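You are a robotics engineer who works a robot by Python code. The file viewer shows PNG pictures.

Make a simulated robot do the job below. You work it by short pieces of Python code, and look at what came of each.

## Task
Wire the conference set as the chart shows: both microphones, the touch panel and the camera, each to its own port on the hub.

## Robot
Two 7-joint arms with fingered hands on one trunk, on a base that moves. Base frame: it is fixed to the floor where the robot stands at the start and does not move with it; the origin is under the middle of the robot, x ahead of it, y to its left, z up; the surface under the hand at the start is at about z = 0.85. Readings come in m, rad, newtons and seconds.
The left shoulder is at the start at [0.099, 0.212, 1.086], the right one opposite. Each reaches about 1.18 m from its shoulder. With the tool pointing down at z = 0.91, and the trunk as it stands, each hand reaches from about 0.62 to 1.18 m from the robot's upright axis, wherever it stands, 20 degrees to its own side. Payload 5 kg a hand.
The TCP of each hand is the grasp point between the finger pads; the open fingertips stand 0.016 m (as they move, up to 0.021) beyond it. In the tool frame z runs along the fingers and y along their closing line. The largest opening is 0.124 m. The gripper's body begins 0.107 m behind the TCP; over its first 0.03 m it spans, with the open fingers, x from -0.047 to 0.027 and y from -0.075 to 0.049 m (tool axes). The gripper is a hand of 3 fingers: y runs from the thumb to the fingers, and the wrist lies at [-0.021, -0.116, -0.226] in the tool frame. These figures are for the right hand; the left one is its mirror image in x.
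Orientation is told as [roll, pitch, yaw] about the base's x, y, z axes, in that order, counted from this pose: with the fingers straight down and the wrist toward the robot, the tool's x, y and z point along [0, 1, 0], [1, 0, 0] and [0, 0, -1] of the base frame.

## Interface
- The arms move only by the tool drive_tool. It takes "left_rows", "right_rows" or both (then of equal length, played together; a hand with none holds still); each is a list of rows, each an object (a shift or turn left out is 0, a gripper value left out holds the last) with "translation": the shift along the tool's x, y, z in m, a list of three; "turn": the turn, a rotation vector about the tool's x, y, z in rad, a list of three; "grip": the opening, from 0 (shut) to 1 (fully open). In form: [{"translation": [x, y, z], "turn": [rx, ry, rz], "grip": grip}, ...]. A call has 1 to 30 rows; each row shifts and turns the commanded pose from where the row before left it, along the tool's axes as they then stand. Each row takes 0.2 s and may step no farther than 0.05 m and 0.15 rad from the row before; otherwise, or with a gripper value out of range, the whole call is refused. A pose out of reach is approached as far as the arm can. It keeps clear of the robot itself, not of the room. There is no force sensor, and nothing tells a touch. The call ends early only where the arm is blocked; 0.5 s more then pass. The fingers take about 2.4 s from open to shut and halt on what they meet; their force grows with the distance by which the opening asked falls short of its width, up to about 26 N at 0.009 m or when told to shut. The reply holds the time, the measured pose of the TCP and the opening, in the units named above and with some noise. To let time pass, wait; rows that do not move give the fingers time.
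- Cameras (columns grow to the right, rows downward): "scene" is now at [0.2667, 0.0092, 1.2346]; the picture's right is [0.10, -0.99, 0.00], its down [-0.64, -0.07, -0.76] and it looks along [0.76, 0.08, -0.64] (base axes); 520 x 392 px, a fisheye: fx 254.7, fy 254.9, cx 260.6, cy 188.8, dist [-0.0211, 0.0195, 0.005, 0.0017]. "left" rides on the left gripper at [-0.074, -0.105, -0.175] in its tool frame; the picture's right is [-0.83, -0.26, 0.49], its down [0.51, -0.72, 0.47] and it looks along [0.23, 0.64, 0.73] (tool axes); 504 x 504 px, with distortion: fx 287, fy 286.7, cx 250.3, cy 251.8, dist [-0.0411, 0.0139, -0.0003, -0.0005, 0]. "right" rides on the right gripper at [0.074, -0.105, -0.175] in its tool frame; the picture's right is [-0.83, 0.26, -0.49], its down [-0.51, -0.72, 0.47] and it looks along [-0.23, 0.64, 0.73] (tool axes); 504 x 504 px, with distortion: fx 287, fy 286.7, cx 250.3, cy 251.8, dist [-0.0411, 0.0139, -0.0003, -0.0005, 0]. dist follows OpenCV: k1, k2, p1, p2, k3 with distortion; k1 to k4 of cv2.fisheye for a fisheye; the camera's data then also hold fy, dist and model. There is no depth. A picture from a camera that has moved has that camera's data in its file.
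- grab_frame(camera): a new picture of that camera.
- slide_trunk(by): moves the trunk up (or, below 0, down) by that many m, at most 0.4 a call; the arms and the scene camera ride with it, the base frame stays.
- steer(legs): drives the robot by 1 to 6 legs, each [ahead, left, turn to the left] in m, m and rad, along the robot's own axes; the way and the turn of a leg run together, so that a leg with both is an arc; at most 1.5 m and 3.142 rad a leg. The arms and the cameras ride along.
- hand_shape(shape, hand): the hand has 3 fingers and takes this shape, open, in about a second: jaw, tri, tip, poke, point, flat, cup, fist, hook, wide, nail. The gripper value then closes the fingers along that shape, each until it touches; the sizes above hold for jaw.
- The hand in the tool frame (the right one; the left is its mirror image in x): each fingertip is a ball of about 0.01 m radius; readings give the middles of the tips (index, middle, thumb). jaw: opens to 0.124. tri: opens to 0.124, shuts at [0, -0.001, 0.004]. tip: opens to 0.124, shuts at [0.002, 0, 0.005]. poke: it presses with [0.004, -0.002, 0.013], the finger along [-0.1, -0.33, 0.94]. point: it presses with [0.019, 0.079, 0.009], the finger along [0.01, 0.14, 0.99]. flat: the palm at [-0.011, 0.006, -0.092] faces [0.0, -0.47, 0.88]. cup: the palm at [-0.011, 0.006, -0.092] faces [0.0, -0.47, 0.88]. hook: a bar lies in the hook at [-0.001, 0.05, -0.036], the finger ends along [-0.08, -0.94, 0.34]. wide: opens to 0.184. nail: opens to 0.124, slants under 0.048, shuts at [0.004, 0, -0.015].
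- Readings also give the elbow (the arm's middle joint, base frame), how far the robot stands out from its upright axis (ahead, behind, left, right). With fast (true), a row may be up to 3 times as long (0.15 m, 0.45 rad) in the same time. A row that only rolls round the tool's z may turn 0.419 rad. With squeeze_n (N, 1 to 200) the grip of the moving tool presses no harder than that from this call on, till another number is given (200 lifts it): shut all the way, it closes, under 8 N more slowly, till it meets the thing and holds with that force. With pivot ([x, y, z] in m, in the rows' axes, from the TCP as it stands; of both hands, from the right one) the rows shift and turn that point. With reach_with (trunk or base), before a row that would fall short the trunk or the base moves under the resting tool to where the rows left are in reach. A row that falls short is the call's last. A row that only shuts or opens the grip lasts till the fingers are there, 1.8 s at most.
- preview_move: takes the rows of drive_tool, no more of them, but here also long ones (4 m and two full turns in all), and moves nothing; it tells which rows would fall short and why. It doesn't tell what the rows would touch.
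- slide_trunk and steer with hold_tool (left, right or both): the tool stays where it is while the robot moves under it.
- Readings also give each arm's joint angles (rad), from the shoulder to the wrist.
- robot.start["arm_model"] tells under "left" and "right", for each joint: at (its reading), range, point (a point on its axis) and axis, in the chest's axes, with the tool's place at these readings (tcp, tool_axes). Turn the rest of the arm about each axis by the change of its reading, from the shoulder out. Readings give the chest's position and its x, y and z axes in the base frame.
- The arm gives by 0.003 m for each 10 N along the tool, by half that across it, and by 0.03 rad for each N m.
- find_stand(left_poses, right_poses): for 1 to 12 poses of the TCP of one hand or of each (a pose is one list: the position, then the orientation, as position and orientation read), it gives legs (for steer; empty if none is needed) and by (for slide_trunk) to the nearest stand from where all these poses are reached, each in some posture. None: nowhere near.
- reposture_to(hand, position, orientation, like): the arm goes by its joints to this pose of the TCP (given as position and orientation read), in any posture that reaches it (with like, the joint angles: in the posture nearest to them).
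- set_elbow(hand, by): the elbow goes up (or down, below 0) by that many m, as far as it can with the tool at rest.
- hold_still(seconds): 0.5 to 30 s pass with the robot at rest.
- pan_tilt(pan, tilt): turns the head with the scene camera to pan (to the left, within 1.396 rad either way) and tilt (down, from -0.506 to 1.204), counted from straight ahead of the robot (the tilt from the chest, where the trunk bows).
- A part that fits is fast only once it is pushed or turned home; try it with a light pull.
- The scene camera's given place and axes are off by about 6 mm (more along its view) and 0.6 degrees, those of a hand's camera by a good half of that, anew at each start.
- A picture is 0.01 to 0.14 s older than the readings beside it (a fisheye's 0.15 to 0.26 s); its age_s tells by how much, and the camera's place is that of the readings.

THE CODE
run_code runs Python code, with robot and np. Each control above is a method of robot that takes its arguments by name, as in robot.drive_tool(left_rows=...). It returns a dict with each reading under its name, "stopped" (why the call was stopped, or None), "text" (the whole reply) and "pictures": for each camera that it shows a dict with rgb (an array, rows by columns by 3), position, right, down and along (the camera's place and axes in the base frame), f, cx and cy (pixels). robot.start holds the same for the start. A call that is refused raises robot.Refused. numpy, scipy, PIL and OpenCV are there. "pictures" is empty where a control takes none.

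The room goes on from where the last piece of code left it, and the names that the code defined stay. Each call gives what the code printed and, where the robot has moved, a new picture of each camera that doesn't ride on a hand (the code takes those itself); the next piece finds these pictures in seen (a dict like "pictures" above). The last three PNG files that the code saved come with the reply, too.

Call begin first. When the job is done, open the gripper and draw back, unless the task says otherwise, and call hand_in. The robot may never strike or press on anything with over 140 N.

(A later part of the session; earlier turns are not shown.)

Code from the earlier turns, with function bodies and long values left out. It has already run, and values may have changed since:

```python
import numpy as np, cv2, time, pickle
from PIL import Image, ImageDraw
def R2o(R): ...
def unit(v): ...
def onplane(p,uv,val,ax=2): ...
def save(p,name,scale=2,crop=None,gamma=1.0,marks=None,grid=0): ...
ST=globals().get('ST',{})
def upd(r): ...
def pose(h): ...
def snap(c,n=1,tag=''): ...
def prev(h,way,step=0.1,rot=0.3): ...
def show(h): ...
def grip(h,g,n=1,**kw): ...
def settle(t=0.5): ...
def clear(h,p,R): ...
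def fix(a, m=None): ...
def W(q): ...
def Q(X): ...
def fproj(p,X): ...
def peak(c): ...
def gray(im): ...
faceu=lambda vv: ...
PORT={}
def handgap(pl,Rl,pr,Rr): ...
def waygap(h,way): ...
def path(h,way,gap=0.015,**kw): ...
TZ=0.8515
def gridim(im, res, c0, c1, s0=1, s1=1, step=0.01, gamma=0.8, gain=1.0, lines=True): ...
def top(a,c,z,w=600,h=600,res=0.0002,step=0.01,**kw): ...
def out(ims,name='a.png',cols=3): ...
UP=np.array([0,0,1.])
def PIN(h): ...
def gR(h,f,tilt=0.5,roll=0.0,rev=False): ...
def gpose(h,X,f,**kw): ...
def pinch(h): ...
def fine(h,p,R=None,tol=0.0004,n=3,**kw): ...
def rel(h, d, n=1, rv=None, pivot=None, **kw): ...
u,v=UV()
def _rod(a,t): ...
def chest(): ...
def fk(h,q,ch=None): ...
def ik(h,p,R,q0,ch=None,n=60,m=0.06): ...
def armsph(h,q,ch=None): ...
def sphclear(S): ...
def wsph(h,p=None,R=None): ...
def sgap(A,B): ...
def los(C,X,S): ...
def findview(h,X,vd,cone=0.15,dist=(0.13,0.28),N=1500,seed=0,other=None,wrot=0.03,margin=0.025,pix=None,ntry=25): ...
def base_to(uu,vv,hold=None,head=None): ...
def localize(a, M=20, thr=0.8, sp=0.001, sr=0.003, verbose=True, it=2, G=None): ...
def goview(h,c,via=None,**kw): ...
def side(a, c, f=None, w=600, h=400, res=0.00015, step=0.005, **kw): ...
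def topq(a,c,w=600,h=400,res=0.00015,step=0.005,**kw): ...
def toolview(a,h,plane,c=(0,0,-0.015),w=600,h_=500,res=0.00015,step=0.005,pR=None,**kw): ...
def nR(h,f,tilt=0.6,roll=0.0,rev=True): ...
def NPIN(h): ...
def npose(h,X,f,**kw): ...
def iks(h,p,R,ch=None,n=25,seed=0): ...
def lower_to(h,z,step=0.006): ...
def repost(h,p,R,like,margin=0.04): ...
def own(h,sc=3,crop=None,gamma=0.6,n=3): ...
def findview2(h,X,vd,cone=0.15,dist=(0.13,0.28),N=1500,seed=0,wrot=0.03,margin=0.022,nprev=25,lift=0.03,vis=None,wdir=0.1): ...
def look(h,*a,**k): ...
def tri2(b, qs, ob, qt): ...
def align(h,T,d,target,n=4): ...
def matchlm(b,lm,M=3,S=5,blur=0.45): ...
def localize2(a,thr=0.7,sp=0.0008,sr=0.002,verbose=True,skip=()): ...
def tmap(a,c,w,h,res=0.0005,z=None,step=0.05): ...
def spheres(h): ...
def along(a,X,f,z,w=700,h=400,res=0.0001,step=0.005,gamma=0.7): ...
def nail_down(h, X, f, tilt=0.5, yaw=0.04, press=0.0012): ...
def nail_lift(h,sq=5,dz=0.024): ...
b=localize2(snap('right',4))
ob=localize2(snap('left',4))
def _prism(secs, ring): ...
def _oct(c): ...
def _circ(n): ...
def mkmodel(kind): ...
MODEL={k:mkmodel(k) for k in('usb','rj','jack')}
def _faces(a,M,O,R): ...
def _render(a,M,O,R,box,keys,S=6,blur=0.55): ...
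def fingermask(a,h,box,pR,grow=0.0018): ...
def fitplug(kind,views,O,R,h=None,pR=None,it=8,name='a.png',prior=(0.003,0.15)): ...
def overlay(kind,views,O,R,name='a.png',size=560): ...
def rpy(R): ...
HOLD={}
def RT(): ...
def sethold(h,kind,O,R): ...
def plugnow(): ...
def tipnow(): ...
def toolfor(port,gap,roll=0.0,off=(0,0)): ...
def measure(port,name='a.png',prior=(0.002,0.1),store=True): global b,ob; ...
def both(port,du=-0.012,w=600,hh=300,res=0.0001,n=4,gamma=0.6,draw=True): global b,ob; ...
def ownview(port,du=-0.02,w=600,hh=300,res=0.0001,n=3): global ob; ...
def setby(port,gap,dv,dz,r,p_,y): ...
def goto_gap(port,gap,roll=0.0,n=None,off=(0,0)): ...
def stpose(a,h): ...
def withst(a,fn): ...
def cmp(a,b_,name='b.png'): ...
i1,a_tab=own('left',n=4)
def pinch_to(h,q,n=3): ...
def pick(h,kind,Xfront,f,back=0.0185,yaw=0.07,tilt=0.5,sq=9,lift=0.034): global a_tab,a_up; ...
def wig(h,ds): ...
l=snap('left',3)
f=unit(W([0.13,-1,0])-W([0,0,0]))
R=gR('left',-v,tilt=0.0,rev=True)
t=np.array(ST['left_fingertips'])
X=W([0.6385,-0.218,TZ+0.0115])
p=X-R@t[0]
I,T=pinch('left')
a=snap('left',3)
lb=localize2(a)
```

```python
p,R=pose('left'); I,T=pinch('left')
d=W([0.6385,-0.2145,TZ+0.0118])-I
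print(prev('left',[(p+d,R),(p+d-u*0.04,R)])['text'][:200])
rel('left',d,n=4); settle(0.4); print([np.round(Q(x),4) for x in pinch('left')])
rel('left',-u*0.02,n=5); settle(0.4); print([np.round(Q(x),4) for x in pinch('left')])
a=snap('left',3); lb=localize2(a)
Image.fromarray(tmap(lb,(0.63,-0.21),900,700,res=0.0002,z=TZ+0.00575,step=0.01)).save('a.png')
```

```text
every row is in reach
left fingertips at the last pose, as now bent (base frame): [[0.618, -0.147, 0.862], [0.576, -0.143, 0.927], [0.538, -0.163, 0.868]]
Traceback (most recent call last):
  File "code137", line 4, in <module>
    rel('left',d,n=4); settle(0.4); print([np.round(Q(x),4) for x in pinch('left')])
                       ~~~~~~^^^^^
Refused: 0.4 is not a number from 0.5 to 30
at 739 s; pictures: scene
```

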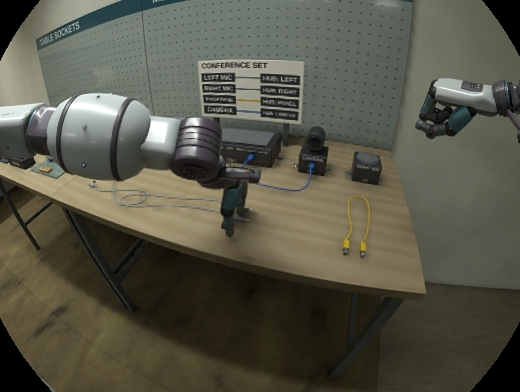

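```python
settle(0.5); print([np.round(Q(x),4) for x in pinch('left')])
rel('left',-u*0.02,n=5); settle(0.5); print([np.round(Q(x),4) for x in pinch('left')])
a=snap('left',3); lb=localize2(a)
Image.fromarray(tmap(lb,(0.63,-0.21),900,700,res=0.0002,z=TZ+0.00575,step=0.01)).save('a.png')
```

```text
[array([ 0.639 , -0.2134,  0.8631]), array([ 0.558 , -0.22  ,  0.8689])]
[array([ 0.6195, -0.2136,  0.8623]), array([ 0.5381, -0.2204,  0.8684])]
loc 265 16 ['panel.t', 'line.t', 'left.t', 'left.p', 'right.t', 'right.p', 'camera.t', 'laptop.t', 'laptop.p'] res 0.08 shift [-0.1  0.8  0. ] rot [-1.3  1.   0.8]
at 741 s; pictures: scene, a.png
```

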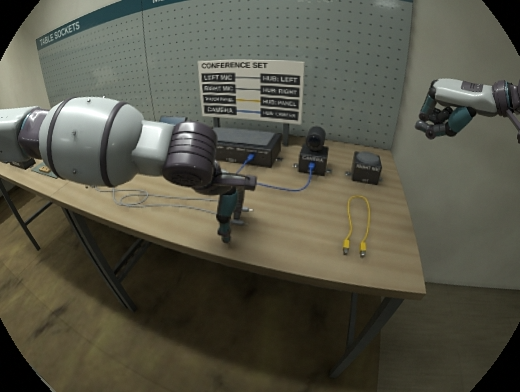

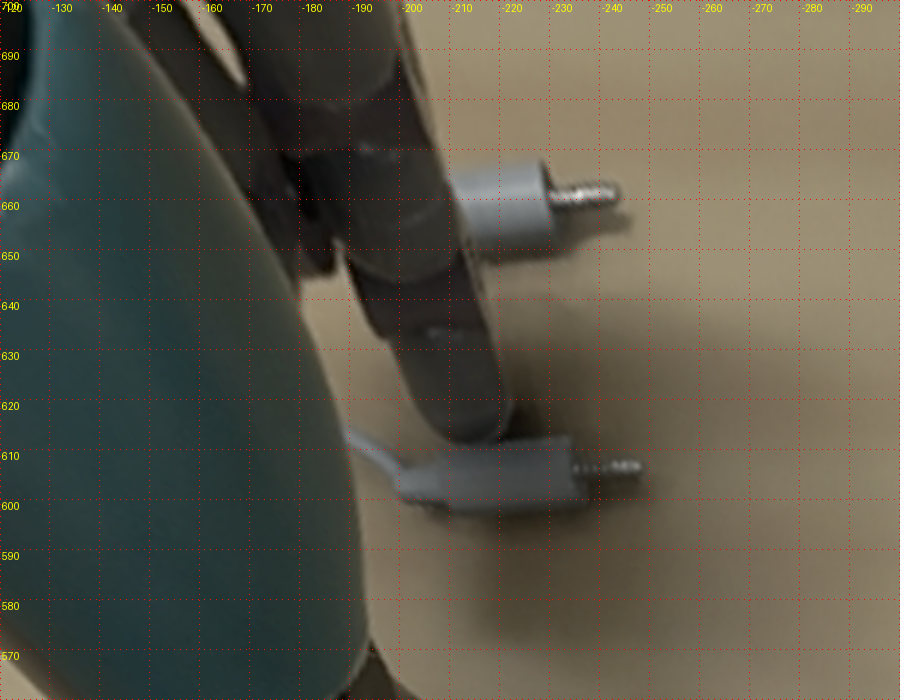

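```python
rel('left',-u*0.021+UP*0.0004,n=5); settle(0.5); print([np.round(Q(x),4) for x in pinch('left')])
rel('left',u*0.01+UP*0.005,n=2); rel('left',UP*0.04+v*0.03+u*0.02,n=3); settle(0.5)
upd(robot.hand_shape(shape='nail',hand='left')); grip('left',0.22)
f=unit(W([0.13,-1,0])-W([0,0,0]))
p,R=npose('left',W([0.658,-0.213,TZ+0.05]),f,tilt=0.5)
path('left',[(p,R)]); settle(0.5)
a=snap('left',3); lb=localize2(a)
Image.fromarray(tmap(lb,(0.63,-0.21),900,700,res=0.0002,z=TZ+0.00575,step=0.01)).save('a.png')
```

```text
[array([ 0.598 , -0.2133,  0.8636]), array([ 0.5166, -0.2201,  0.8697])]
left width 0.0273 tips [[-0.0054, 0.024, -0.014], [0.0139, -0.0038, -0.0568], [-0.0028, -0.0255, -0.0165]]
left at [ 0.68   -0.1439  0.8864] err mm [ 0.7 -0.8  0.4] rot [ 0.001  0.001 -0.   ] w 0.0271 clear 0.040 ('table', 2)
loc 266 26 ['network.p', 'panel.t', 'panel.p', 'line.t', 'line.p', 'left.t', 'right.t', 'camera.t', 'laptop.t', 'laptop.p', 'dcam.t1', 'dcam.t2', 'dcam.b', 'rmic.t1', 'rmic.t2', 'rmic.b', 'rmic.p'] res 0.07 shift [-0.3 -0.4  0.4] rot [-1.2  1.4  1.1]
at 751 s; pictures: scene, a.png
```

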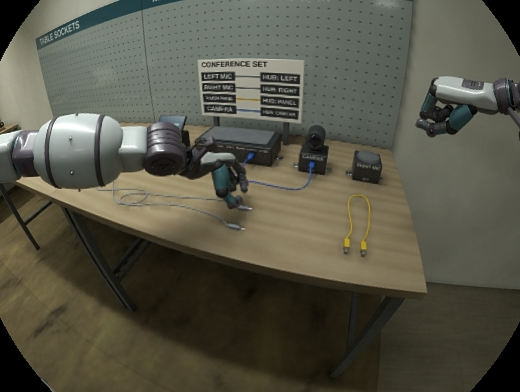

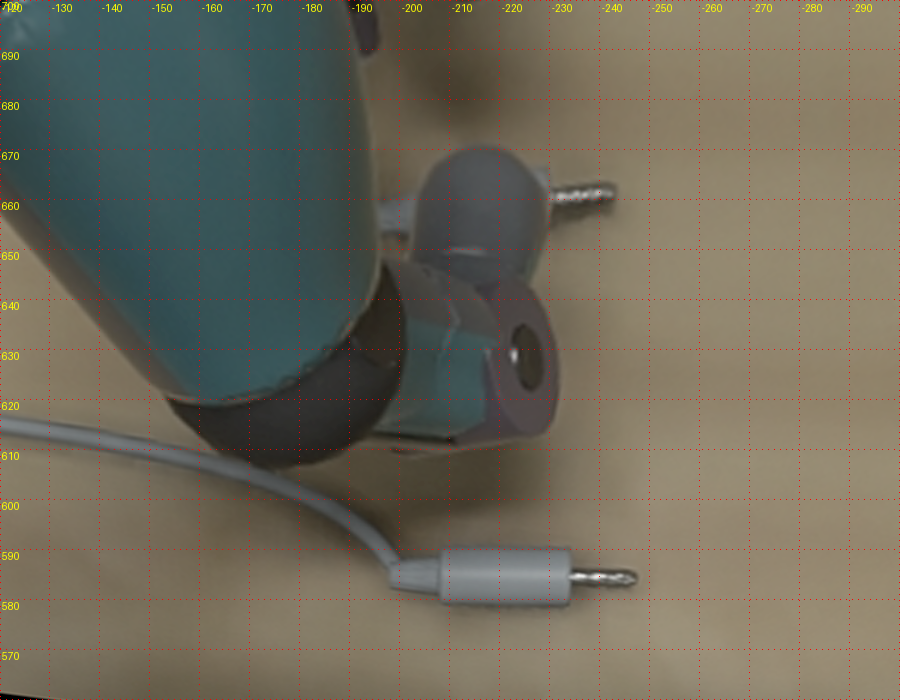

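```python
f=unit(W([0.13,-1,0])-W([0,0,0]))
pick('left','jack',W([0.6607,-0.2308,TZ+0.00575]),f,back=0.0165,yaw=0.05,sq=9)
show('left')
```

```text
left fine err [ 1.   0.4 -1.4] [ 0.002 -0.007  0.004]
down [-0.5 -0.3 -0.7] [ 9.5 11. ]
left width 0.0046 tips [[-0.0061, 0.0089, -0.0143], [0.0133, -0.0049, -0.0668], [-0.0029, -0.0163, -0.0167]]
left width 0.0046 tips [[-0.0061, 0.0089, -0.0143], [0.0133, -0.0036, -0.0669], [-0.0029, -0.0163, -0.0167]]
[[-0.0061, 0.0089, -0.0143], [0.0131, -0.0031, -0.0669], [-0.0029, -0.0163, -0.0167]] 0.0039
fit rms [19.1] sd [0.109 0.199 0.285 0.003 0.006 0.009]
fit rms [16.8] sd [0.116 0.203 0.284 0.003 0.006 0.01 ]
in hand [-14.2  -7.1  -4.1] [-0.8739 -0.09    0.4776] [-0.0001  0.0008 -1.4779]
left p [ 0.6802 -0.1448  0.8789] o [-0.5, -0.007, 0.293] w 0.0039 q [-0.576, 1.976, 1.028, 2.105, 1.018, -0.689, 1.58] elb [0.2034, 0.2204, 1.1646] t 761.9
at 762 s; pictures: scene, c.png, b.png
```

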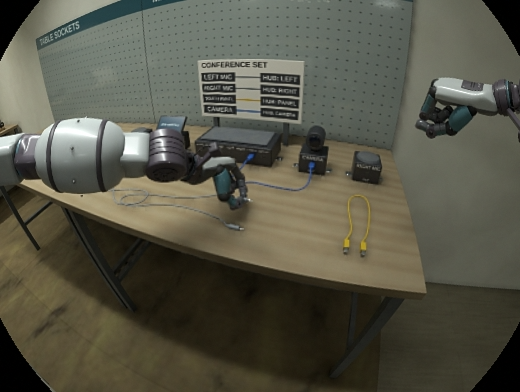

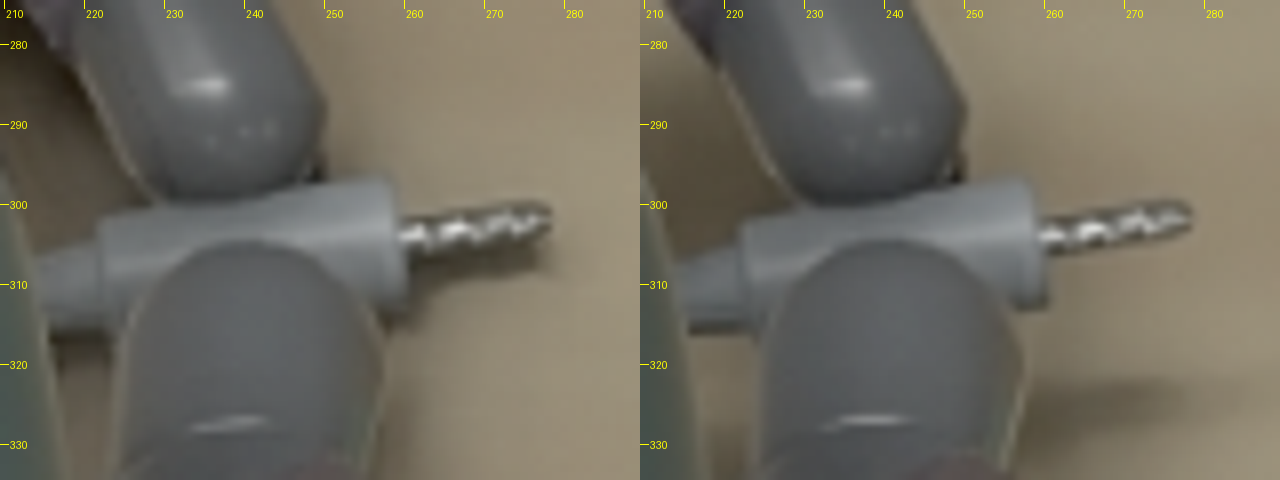

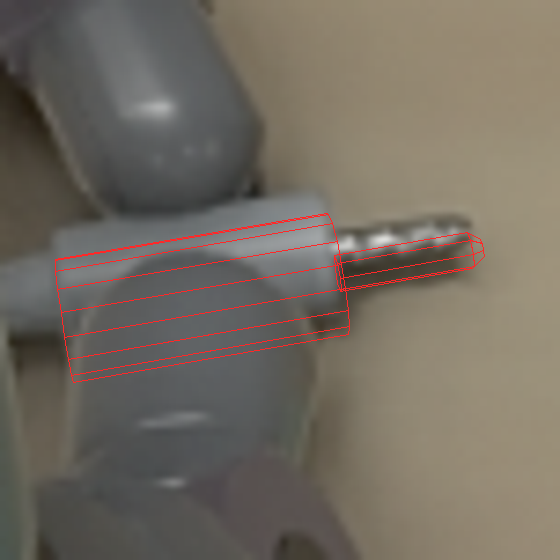

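```python
b0=fix(a_tab); zc=TZ+0.00575
T_=onplane(b0,[278.3,301.4],zc); F_=onplane(b0,[259.2,303.8],zc); Bk=onplane(b0,[221.8,309.2],zc)
print(Q(T_),Q(F_),Q(Bk),np.linalg.norm(T_-F_),np.linalg.norm(F_-Bk))
d=unit(T_-Bk); O=T_-d*MODEL['jack']['L']; Rp=np.c_[d,np.cross(UP,d),UP]
p_,R_=stpose(a_tab,'left')
HOLD.update(h='left',kind='jack',O=R_.T@(O-p_),R=R_.T@Rp); print(HOLD['O'],HOLD['R'][:,0],rpy(plugnow()[1]),MODEL['jack']['L'])
rel('left',UP*0.02,n=2)
base_to(0.0,-0.43,hold='left'); show('left')
p1,R1=toolfor('right',0.09,roll=0.0); p1=p1+UP*0.02
p2,R2=toolfor('right',0.03,roll=-0.45); p3,R3=toolfor('right',-0.014,roll=-0.45)
print(prev('left',[(p1,R1),(p2,R2),(p3,R3)])['text'][:300]); print(clear('left',p3,R3), np.round(R2o(R3),2))
print(ik('left',p3,R3,ST['left_joint angles']))
```

```text
[ 0.6579 -0.2437  0.8573] [ 0.6573 -0.2301  0.8573] [ 0.6557 -0.2037  0.8573] 0.013602888426354546 0.02639195950298563
[-0.0149 -0.0042 -0.005 ] [-0.8708 -0.1281  0.4747] [ 0.      0.     -1.5162] 0.014
base [ 0.0018 -0.4306  0.    ] 0.104
left p [ 0.6801 -0.1429  0.898 ] o [-0.5, -0.007, 0.293] w 0.0032 q [-0.553, 1.861, 1.056, 2.306, 0.963, -0.803, 1.641] elb [0.226, 0.2583, 1.1593] t 765.3
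every row is in reach
left fingertips at the last pose, as now bent (base frame): [[0.889, -0.013, 0.887], [0.849, -0.017, 0.93], [0.891, -0.034, 0.9]]
(np.float64(-0.0018415949043851677), 'hub', 5) [-0.44  0.44  1.82]
[-0.7172  2.311   1.2115  1.6347  1.2899 -1.3771  2.7863]
at 765 s; pictures: scene
```

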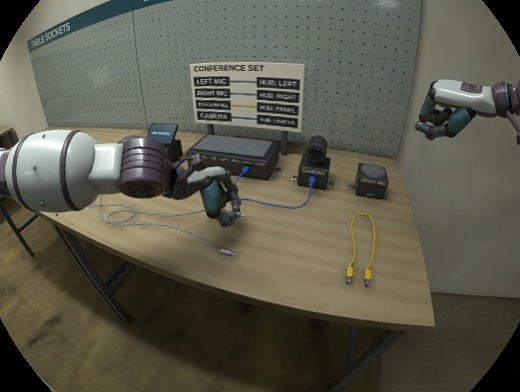

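```python
p1,R1=toolfor('right',0.10,roll=-0.2); p1=p1+UP*0.02
p2,R2=toolfor('right',0.03,roll=-0.42)
path('left',[(p1,R1),(p2,R2)],step=0.02,rot=0.1); settle(0.5); show('left')
a=snap('left',3); cmp(a_tab,a)
print([np.round(Q(c),3).tolist()+[r] for c,r in wsph('left')[:6]])
```

```text
left at [ 0.8499 -0.0304  0.8776] err mm [ 0.4 -0.7  0.1] rot [0.002 0.002 0.004] w 0.0018 clear 0.019 ('table', 3)
left p [ 0.8501 -0.0305  0.8776] o [-0.448, 0.412, 1.823] w 0.0019 q [-0.707, 2.248, 1.225, 1.777, 1.243, -1.442, 2.857] elb [0.3985, 0.1791, 1.1766] t 770.3
[[0.839, -0.109, 0.887, 0.0095], [0.798, -0.11, 0.93, 0.0105], [0.84, -0.132, 0.899, 0.0105], [0.833, -0.087, 0.883, 0.012], [0.82, -0.057, 0.898, 0.014], [0.84, -0.154, 0.913, 0.013]]
at 770 s; pictures: scene, b.png
```

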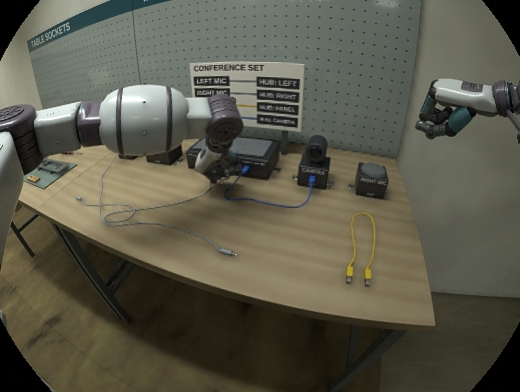

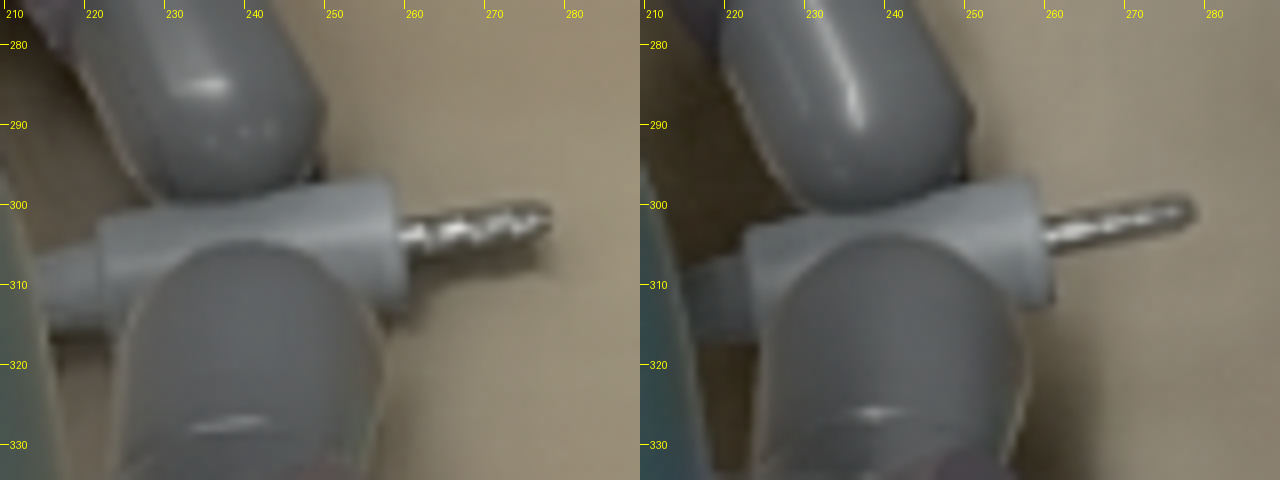

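```python
look('right',W(PORT['right'])-u*0.01,W([0.15,1,-0.33]),dist=(0.28,0.48),cone=0.08,N=2500,wdir=0.3)
goto_gap('right',0.007,roll=-0.42)
out(both('right'),'a.png',2)
out([np.array(save(b,None,1.5,gamma=0.7)),np.array(save(ob,None,1.5,gamma=0.7))],'b.png')
```

```text
view d=0.473 w [ 0.13  0.94 -0.32] pix [126.  91.] p [ 0.9973 -0.4373  1.0221] o [-0.86 -0.36  1.73] q [-0.9   2.52  1.54  1.38  2.14 -0.34 -1.38] [9, 0, 0, 0]
arm clear 0.160 [-0.84, 2.52, 1.461, 1.393, 2.244, -0.304, -1.435]
nlm 32 5 tip-port by arm [-8.2 -0.8 -0.7] [-0.425  0.007 -0.004] port [ 896.2 -120.7  889.2] w 0.0019 los [ 0.13  0.94 -0.32] [ 0.11  0.13 -0.99]
at 777 s; pictures: scene, a.png, b.png
```

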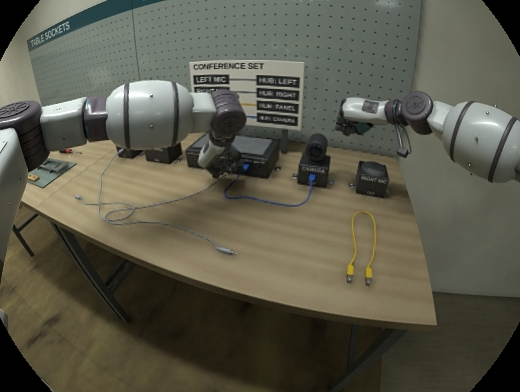

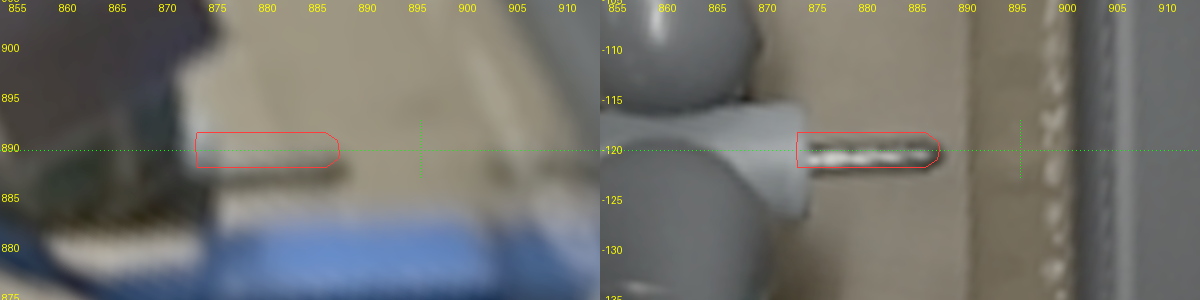

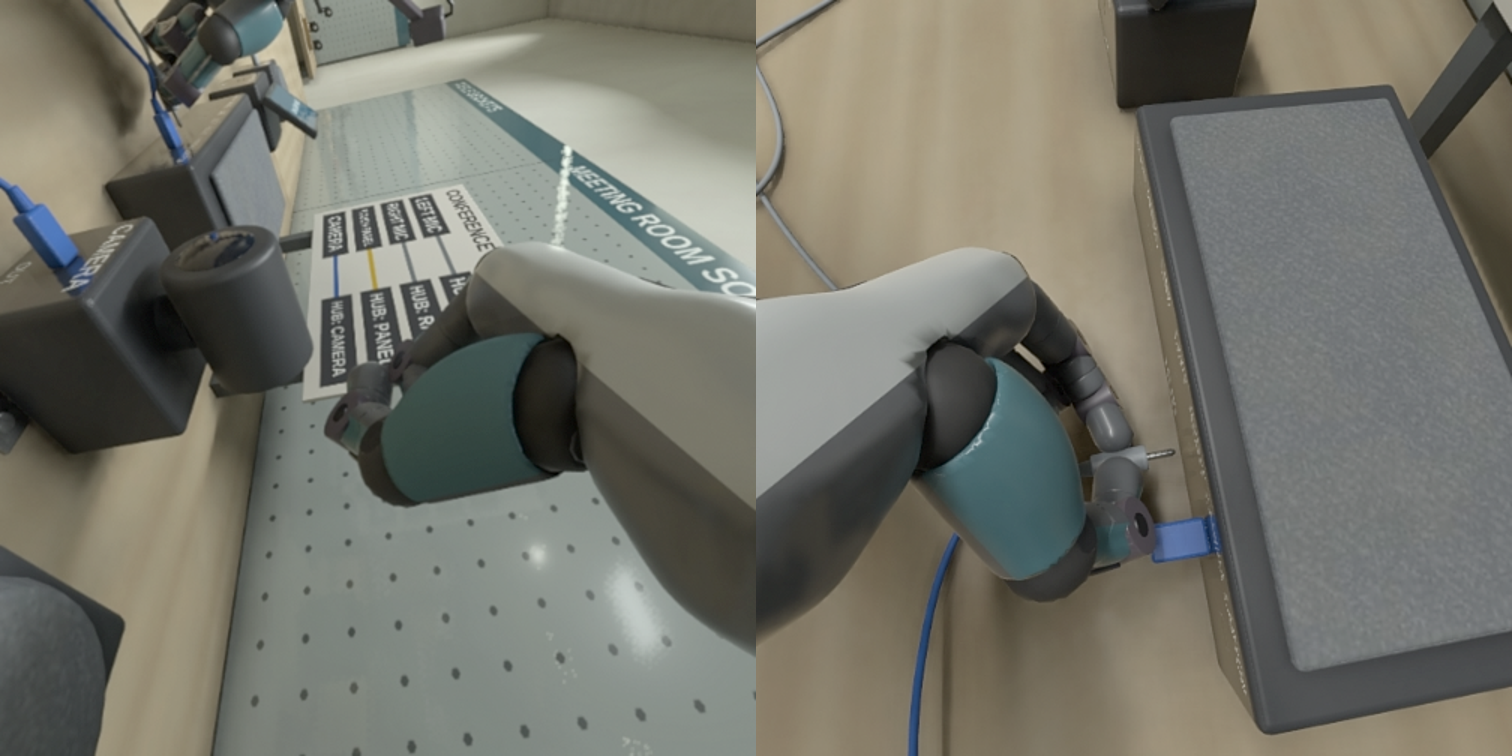

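```python
X=W(PORT['right'])-u*0.008
for vd in ([0.3,1,-0.3],[0.5,1,-0.3],[0.15,1,-0.5]):
    print(vd); way=findview2('right',X,W(vd),dist=(0.16,0.4),cone=0.1,N=4000,wdir=0.2,margin=0.018,nprev=12)
```

```text
[0.3, 1, -0.3]
no view 5 [5, 0, 0, 0]
[0.5, 1, -0.3]
view d=0.373 w [ 0.47  0.83 -0.3 ] pix [ 81. 224.] p [ 0.8938 -0.3132  1.0256] o [-0.92 -0.65  1.71] q [-0.84  2.55  1.37  1.74  2.68  0.25 -1.7 ] [9, 0, 0, 0]
[0.15, 1, -0.5]
no view 46 [45, 0, 1, 0]
at 777 s; pictures: scene
```

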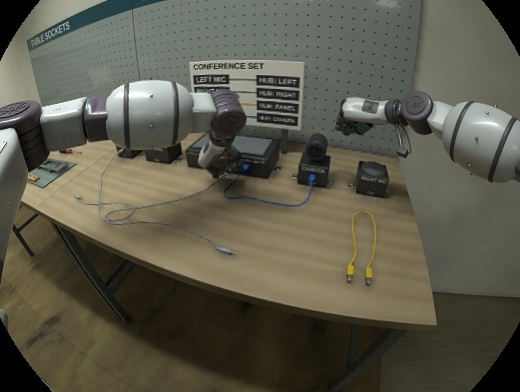

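```python
b1=b
look('right',X,W([0.5,1,-0.3]),dist=(0.16,0.4),cone=0.1,N=4000,wdir=0.2,margin=0.018,nprev=12)
ims=both('right',n=6,gamma=0.7)
out(ims,'a.png',2)
uv=fproj(b,X); save(b,'b.png',12,crop=(uv[0]-40,uv[1]-35,uv[0]+40,uv[1]+35),gamma=0.7,marks=[fproj(b,W(PORT['right'])),fproj(b,tipnow())])
```

```text
view d=0.373 w [ 0.47  0.83 -0.3 ] pix [ 81. 224.] p [ 0.8938 -0.3132  1.0256] o [-0.92 -0.65  1.71] q [-0.84  2.55  1.37  1.74  2.68  0.25 -1.7 ] [9, 0, 0, 0]
arm clear 0.145 [-0.789, 2.557, 1.3, 1.733, 2.571, 0.276, -1.545]
nlm 31 2 tip-port by arm [-7.9 -0.7 -0.6] [-0.425  0.007 -0.004] port [ 896.2 -120.7  889.2] w 0.0015 los [ 0.46  0.84 -0.3 ] [ 0.11  0.12 -0.99]
at 780 s; pictures: scene, a.png, b.png
```

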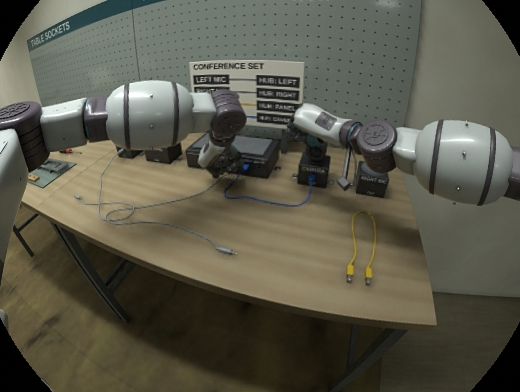

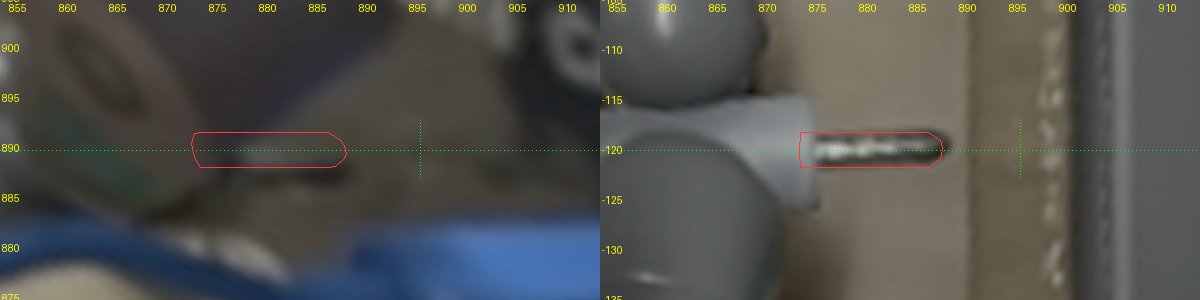

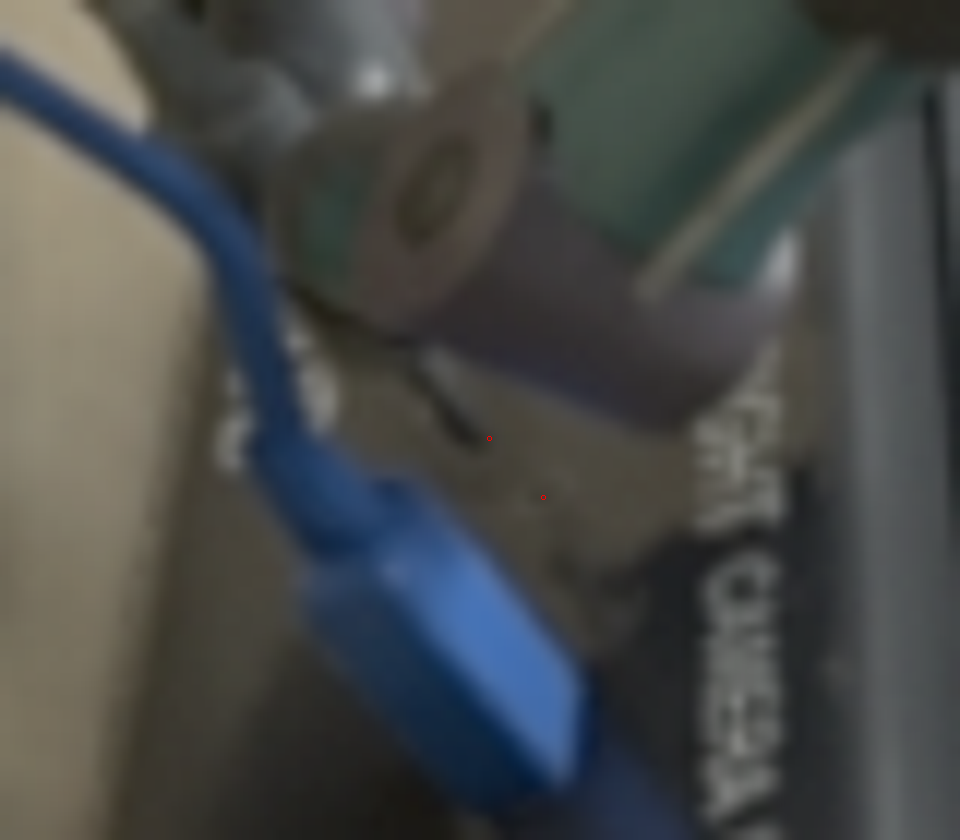

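```python
rel('left',UP*0.0015+u*0.0055,n=3); settle(0.5)
ims=both('right',n=5,gamma=0.7)
out(ims,'a.png',2)
Image.fromarray(topq(ob,W([0.885,-0.14,0.8892]),gamma=0.7,w=700,h=800,res=0.0001)).save('b.png')
print(Q(ob['position']))
```

```text
nlm 31 4 tip-port by arm [-2.4 -0.4  3. ] [-0.425  0.007 -0.004] port [ 896.2 -120.7  889.2] w 0.0015 los [ 0.46  0.84 -0.3 ] [ 0.08  0.13 -0.99]
[ 0.867  -0.147   1.0948]
at 781 s; pictures: scene, a.png, b.png
```

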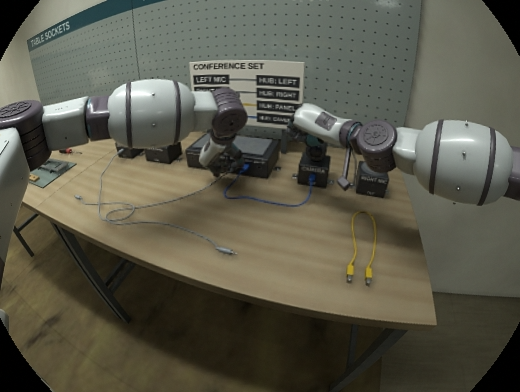

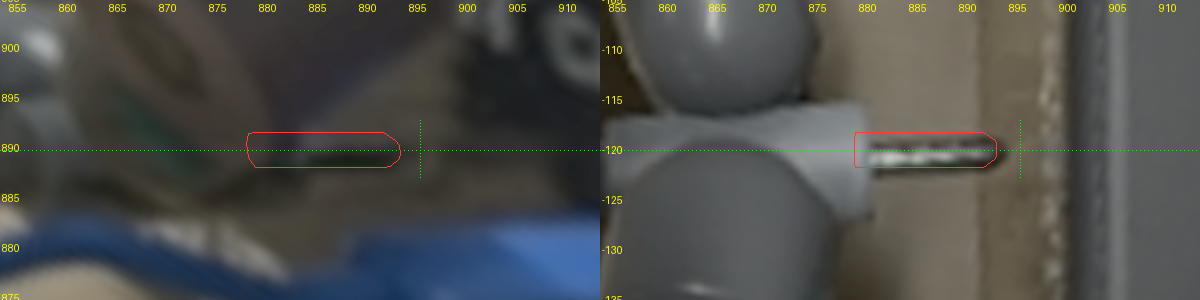

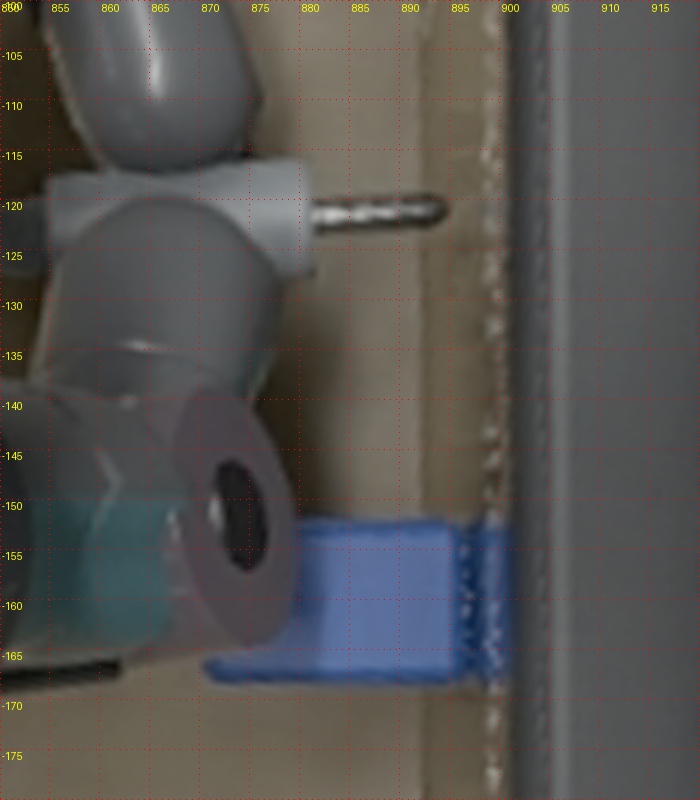

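```python
ims=[]
for i in range(3):
    rel('left',u*0.0015+(v*0.0001 if i==0 else 0),n=2); settle(0.5)
    ims+=both('right',n=3,gamma=0.7)
out(ims,'a.png',2)
```

```text
nlm 30 6 tip-port by arm [-0.3 -0.1  2. ] [-0.425  0.007 -0.004] port [ 896.2 -120.7  889.2] w 0.0015 los [ 0.46  0.84 -0.3 ] [ 0.07  0.12 -0.99]
nlm 30 5 tip-port by arm [-0.4 -0.   1.7] [-0.425  0.007 -0.004] port [ 896.2 -120.7  889.2] w 0.0015 los [ 0.46  0.84 -0.3 ] [ 0.07  0.12 -0.99]
nlm 29 5 tip-port by arm [ 2.  -1.1  2.8] [-0.425  0.007 -0.004] port [ 896.2 -120.7  889.2] w 0.0015 los [ 0.46  0.84 -0.3 ] [ 0.06  0.12 -0.99]
at 785 s; pictures: scene, a.png
```

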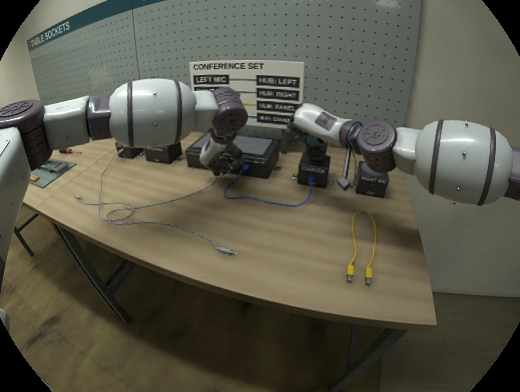

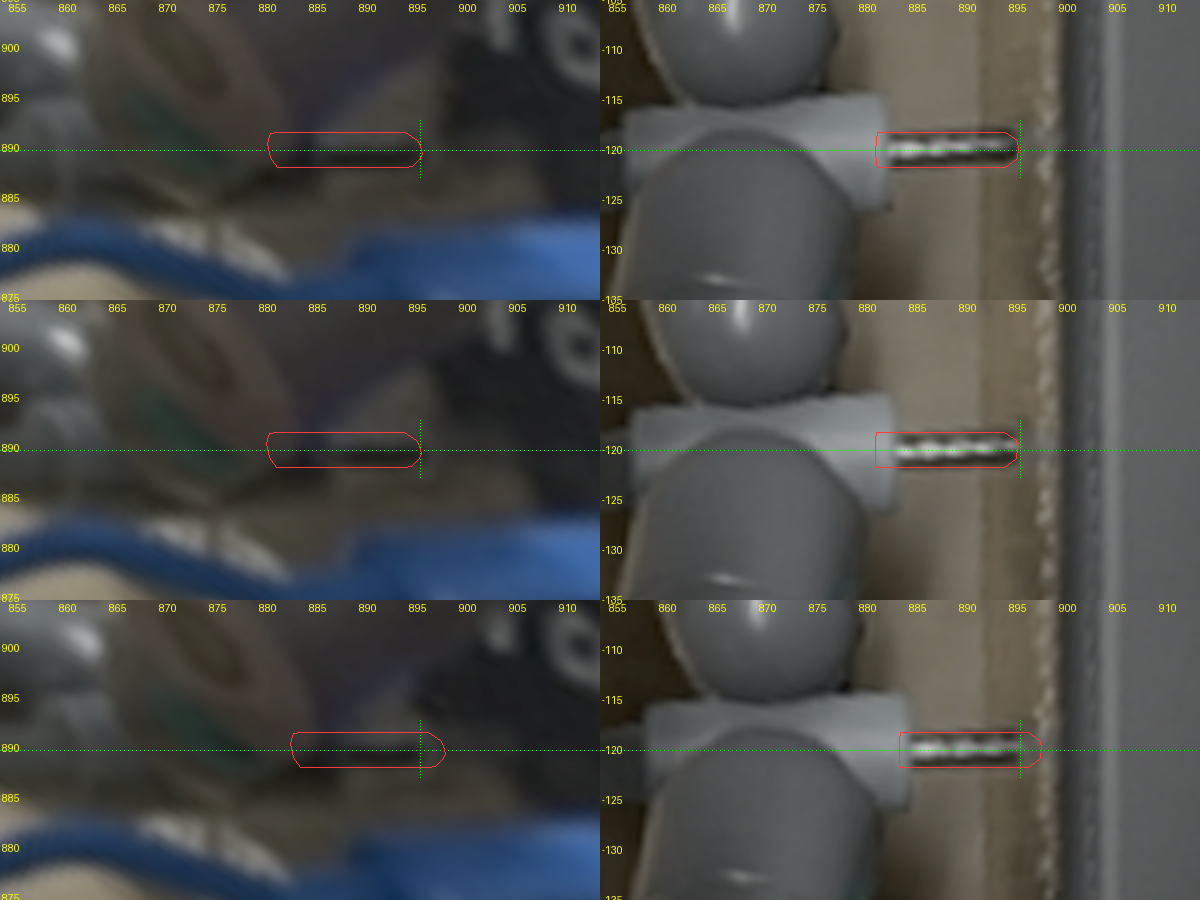

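```python
ims=[]
for i in range(3):
    rel('left',u*0.0024,n=2); settle(0.5)
    ims+=both('right',n=3,gamma=0.7)
out(ims,'a.png',2)
```

```text
nlm 29 3 tip-port by arm [4.4 0.4 3. ] [-0.423  0.004 -0.006] port [ 896.2 -120.7  889.2] w 0.0002 los [ 0.46  0.84 -0.3 ] [ 0.05  0.13 -0.99]
nlm 30 2 tip-port by arm [ 4.8 -1.6  2.6] [-0.423  0.004 -0.006] port [ 896.2 -120.7  889.2] w 0.0003 los [ 0.46  0.84 -0.3 ] [ 0.04  0.12 -0.99]
nlm 30 2 tip-port by arm [ 7.3 -0.5  3. ] [-0.425  0.004 -0.006] port [ 896.2 -120.7  889.2] w 0.0004 los [ 0.46  0.83 -0.3 ] [ 0.04  0.12 -0.99]
at 789 s; pictures: scene, a.png
```

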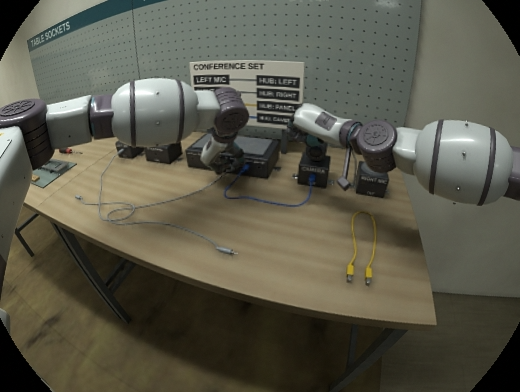

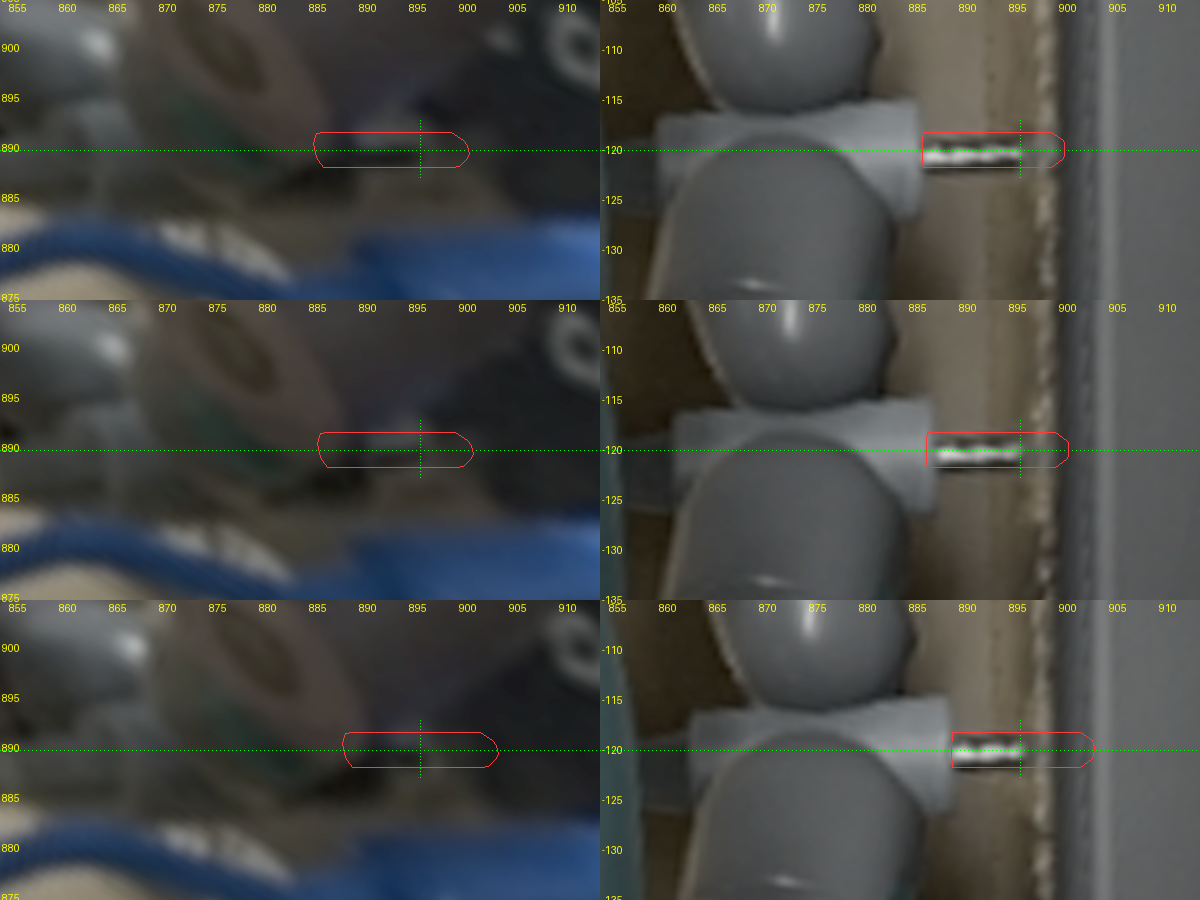

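```python
ims=[]
for i in range(2):
    rel('left',u*0.0025,n=2); settle(0.5)
    ims+=both('right',n=3,gamma=0.7)
out(ims,'a.png',2)
```

```text
nlm 29 0 tip-port by arm [ 8.4 -0.4  3.3] [-0.425  0.004 -0.006] port [ 896.2 -120.7  889.2] w 0.0004 los [ 0.46  0.83 -0.3 ] [ 0.02  0.13 -0.99]
nlm 28 0 tip-port by arm [12.  -0.5  3.9] [-0.425  0.002 -0.004] port [ 896.2 -120.7  889.2] w 0.0004 los [ 0.46  0.83 -0.3 ] [ 0.02  0.12 -0.99]
at 791 s; pictures: scene, a.png
```

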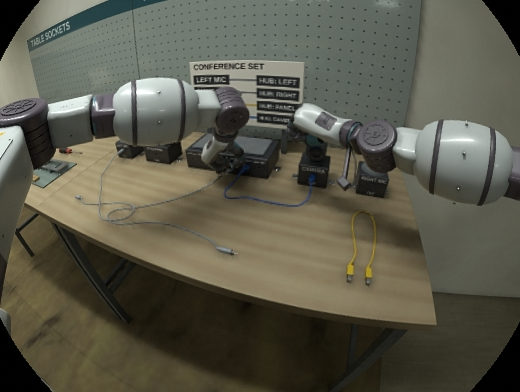

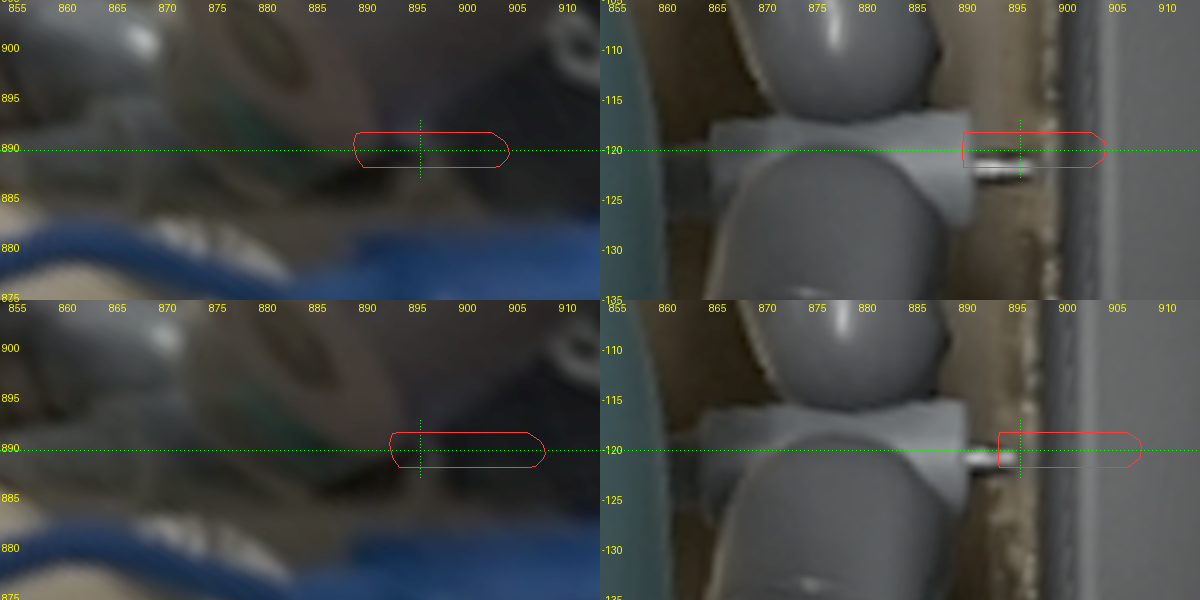

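```python
grip('left',0.19); rel('left',-u*0.020,n=4); settle(0.5)
print([np.round(Q(x),4) for x in pinch('left')])
ims=both('right',du=-0.025,w=700,hh=400,n=3,gamma=0.7,draw=False)
out(ims,'a.png',2)
```

```text
left width 0.026 tips [[-0.0041, 0.0221, -0.0138], [0.0128, -0.0048, -0.0572], [-0.0017, -0.0225, -0.0163]]
[array([ 0.8605, -0.0987,  0.8836]), array([ 0.8624, -0.1398,  0.9023])]
nlm 32 5 tip-port by arm [-5.3 -2.1  1.5] [-0.425  0.006 -0.005] port [ 896.2 -120.7  889.2] w 0.026 los [ 0.43  0.85 -0.3 ] [ 0.03  0.13 -0.99]
at 794 s; pictures: scene, a.png
```

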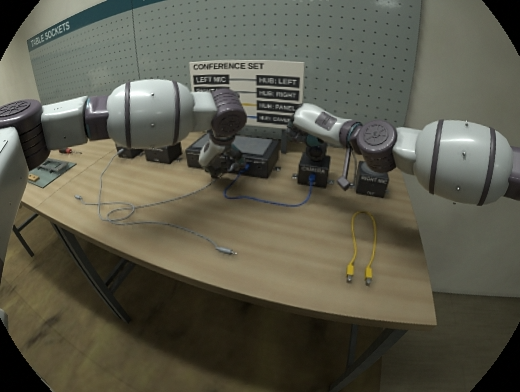

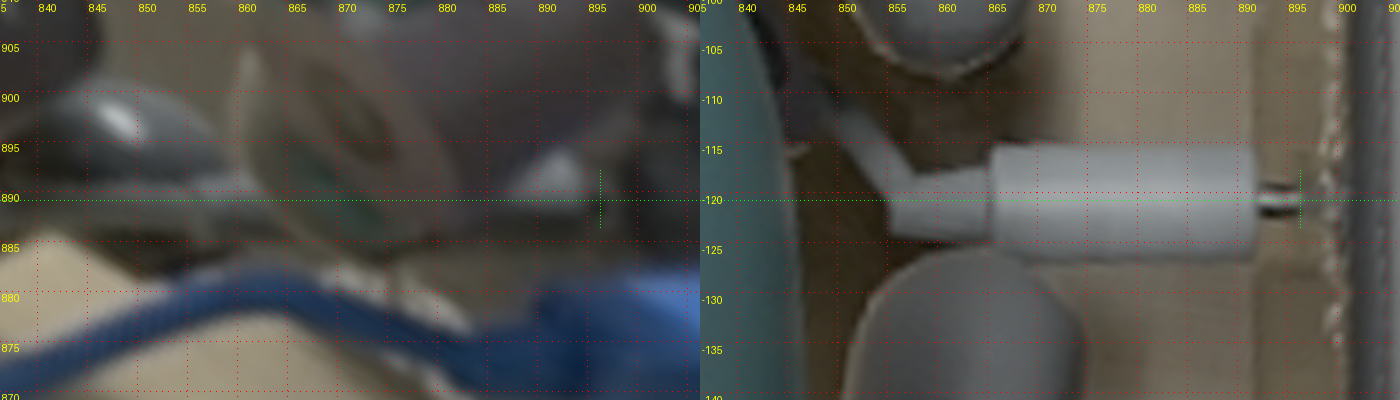

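```python
pinch_to('left',[0.8555,-0.1203,0.8895])
grip('left',0.0,squeeze_n=14); settle(0.5)
ims=both('right',du=-0.025,w=700,hh=300,n=3,gamma=0.7,draw=False)
for dd in (0.004,0.003):
    rel('left',u*dd,n=3); settle(0.5); print(np.round(Q(np.mean(pinch('left'),0)),4))
    ims+=both('right',du=-0.025,w=700,hh=300,n=3,gamma=0.7,draw=False)
out(ims,'a.png',2)
```

```text
pinch [ 854.9  -99.3  881.2  856.8 -140.4  899.9]
left width 0.0011 tips [[-0.0061, 0.007, -0.0146], [0.0132, -0.0052, -0.0583], [-0.0038, -0.0163, -0.0165]]
nlm 30 6 tip-port by arm [-11.3  -2.8  -0.7] [-0.425  0.006 -0.005] port [ 896.2 -120.7  889.2] w 0.0 los [ 0.43  0.85 -0.3 ] [ 0.07  0.13 -0.99]
[ 0.8591 -0.1222  0.8918]
nlm 29 6 tip-port by arm [-9.3 -1.3 -1.7] [-0.423  0.005 -0.004] port [ 896.2 -120.7  889.2] w 0.0 los [ 0.43  0.85 -0.3 ] [ 0.06  0.13 -0.99]
[ 0.861  -0.121   0.8918]
nlm 29 8 tip-port by arm [-7.5 -0.1 -1.7] [-0.423  0.005 -0.003] port [ 896.2 -120.7  889.2] w 0.0 los [ 0.43  0.85 -0.3 ] [ 0.04  0.12 -0.99]
at 801 s; pictures: scene, a.png
```

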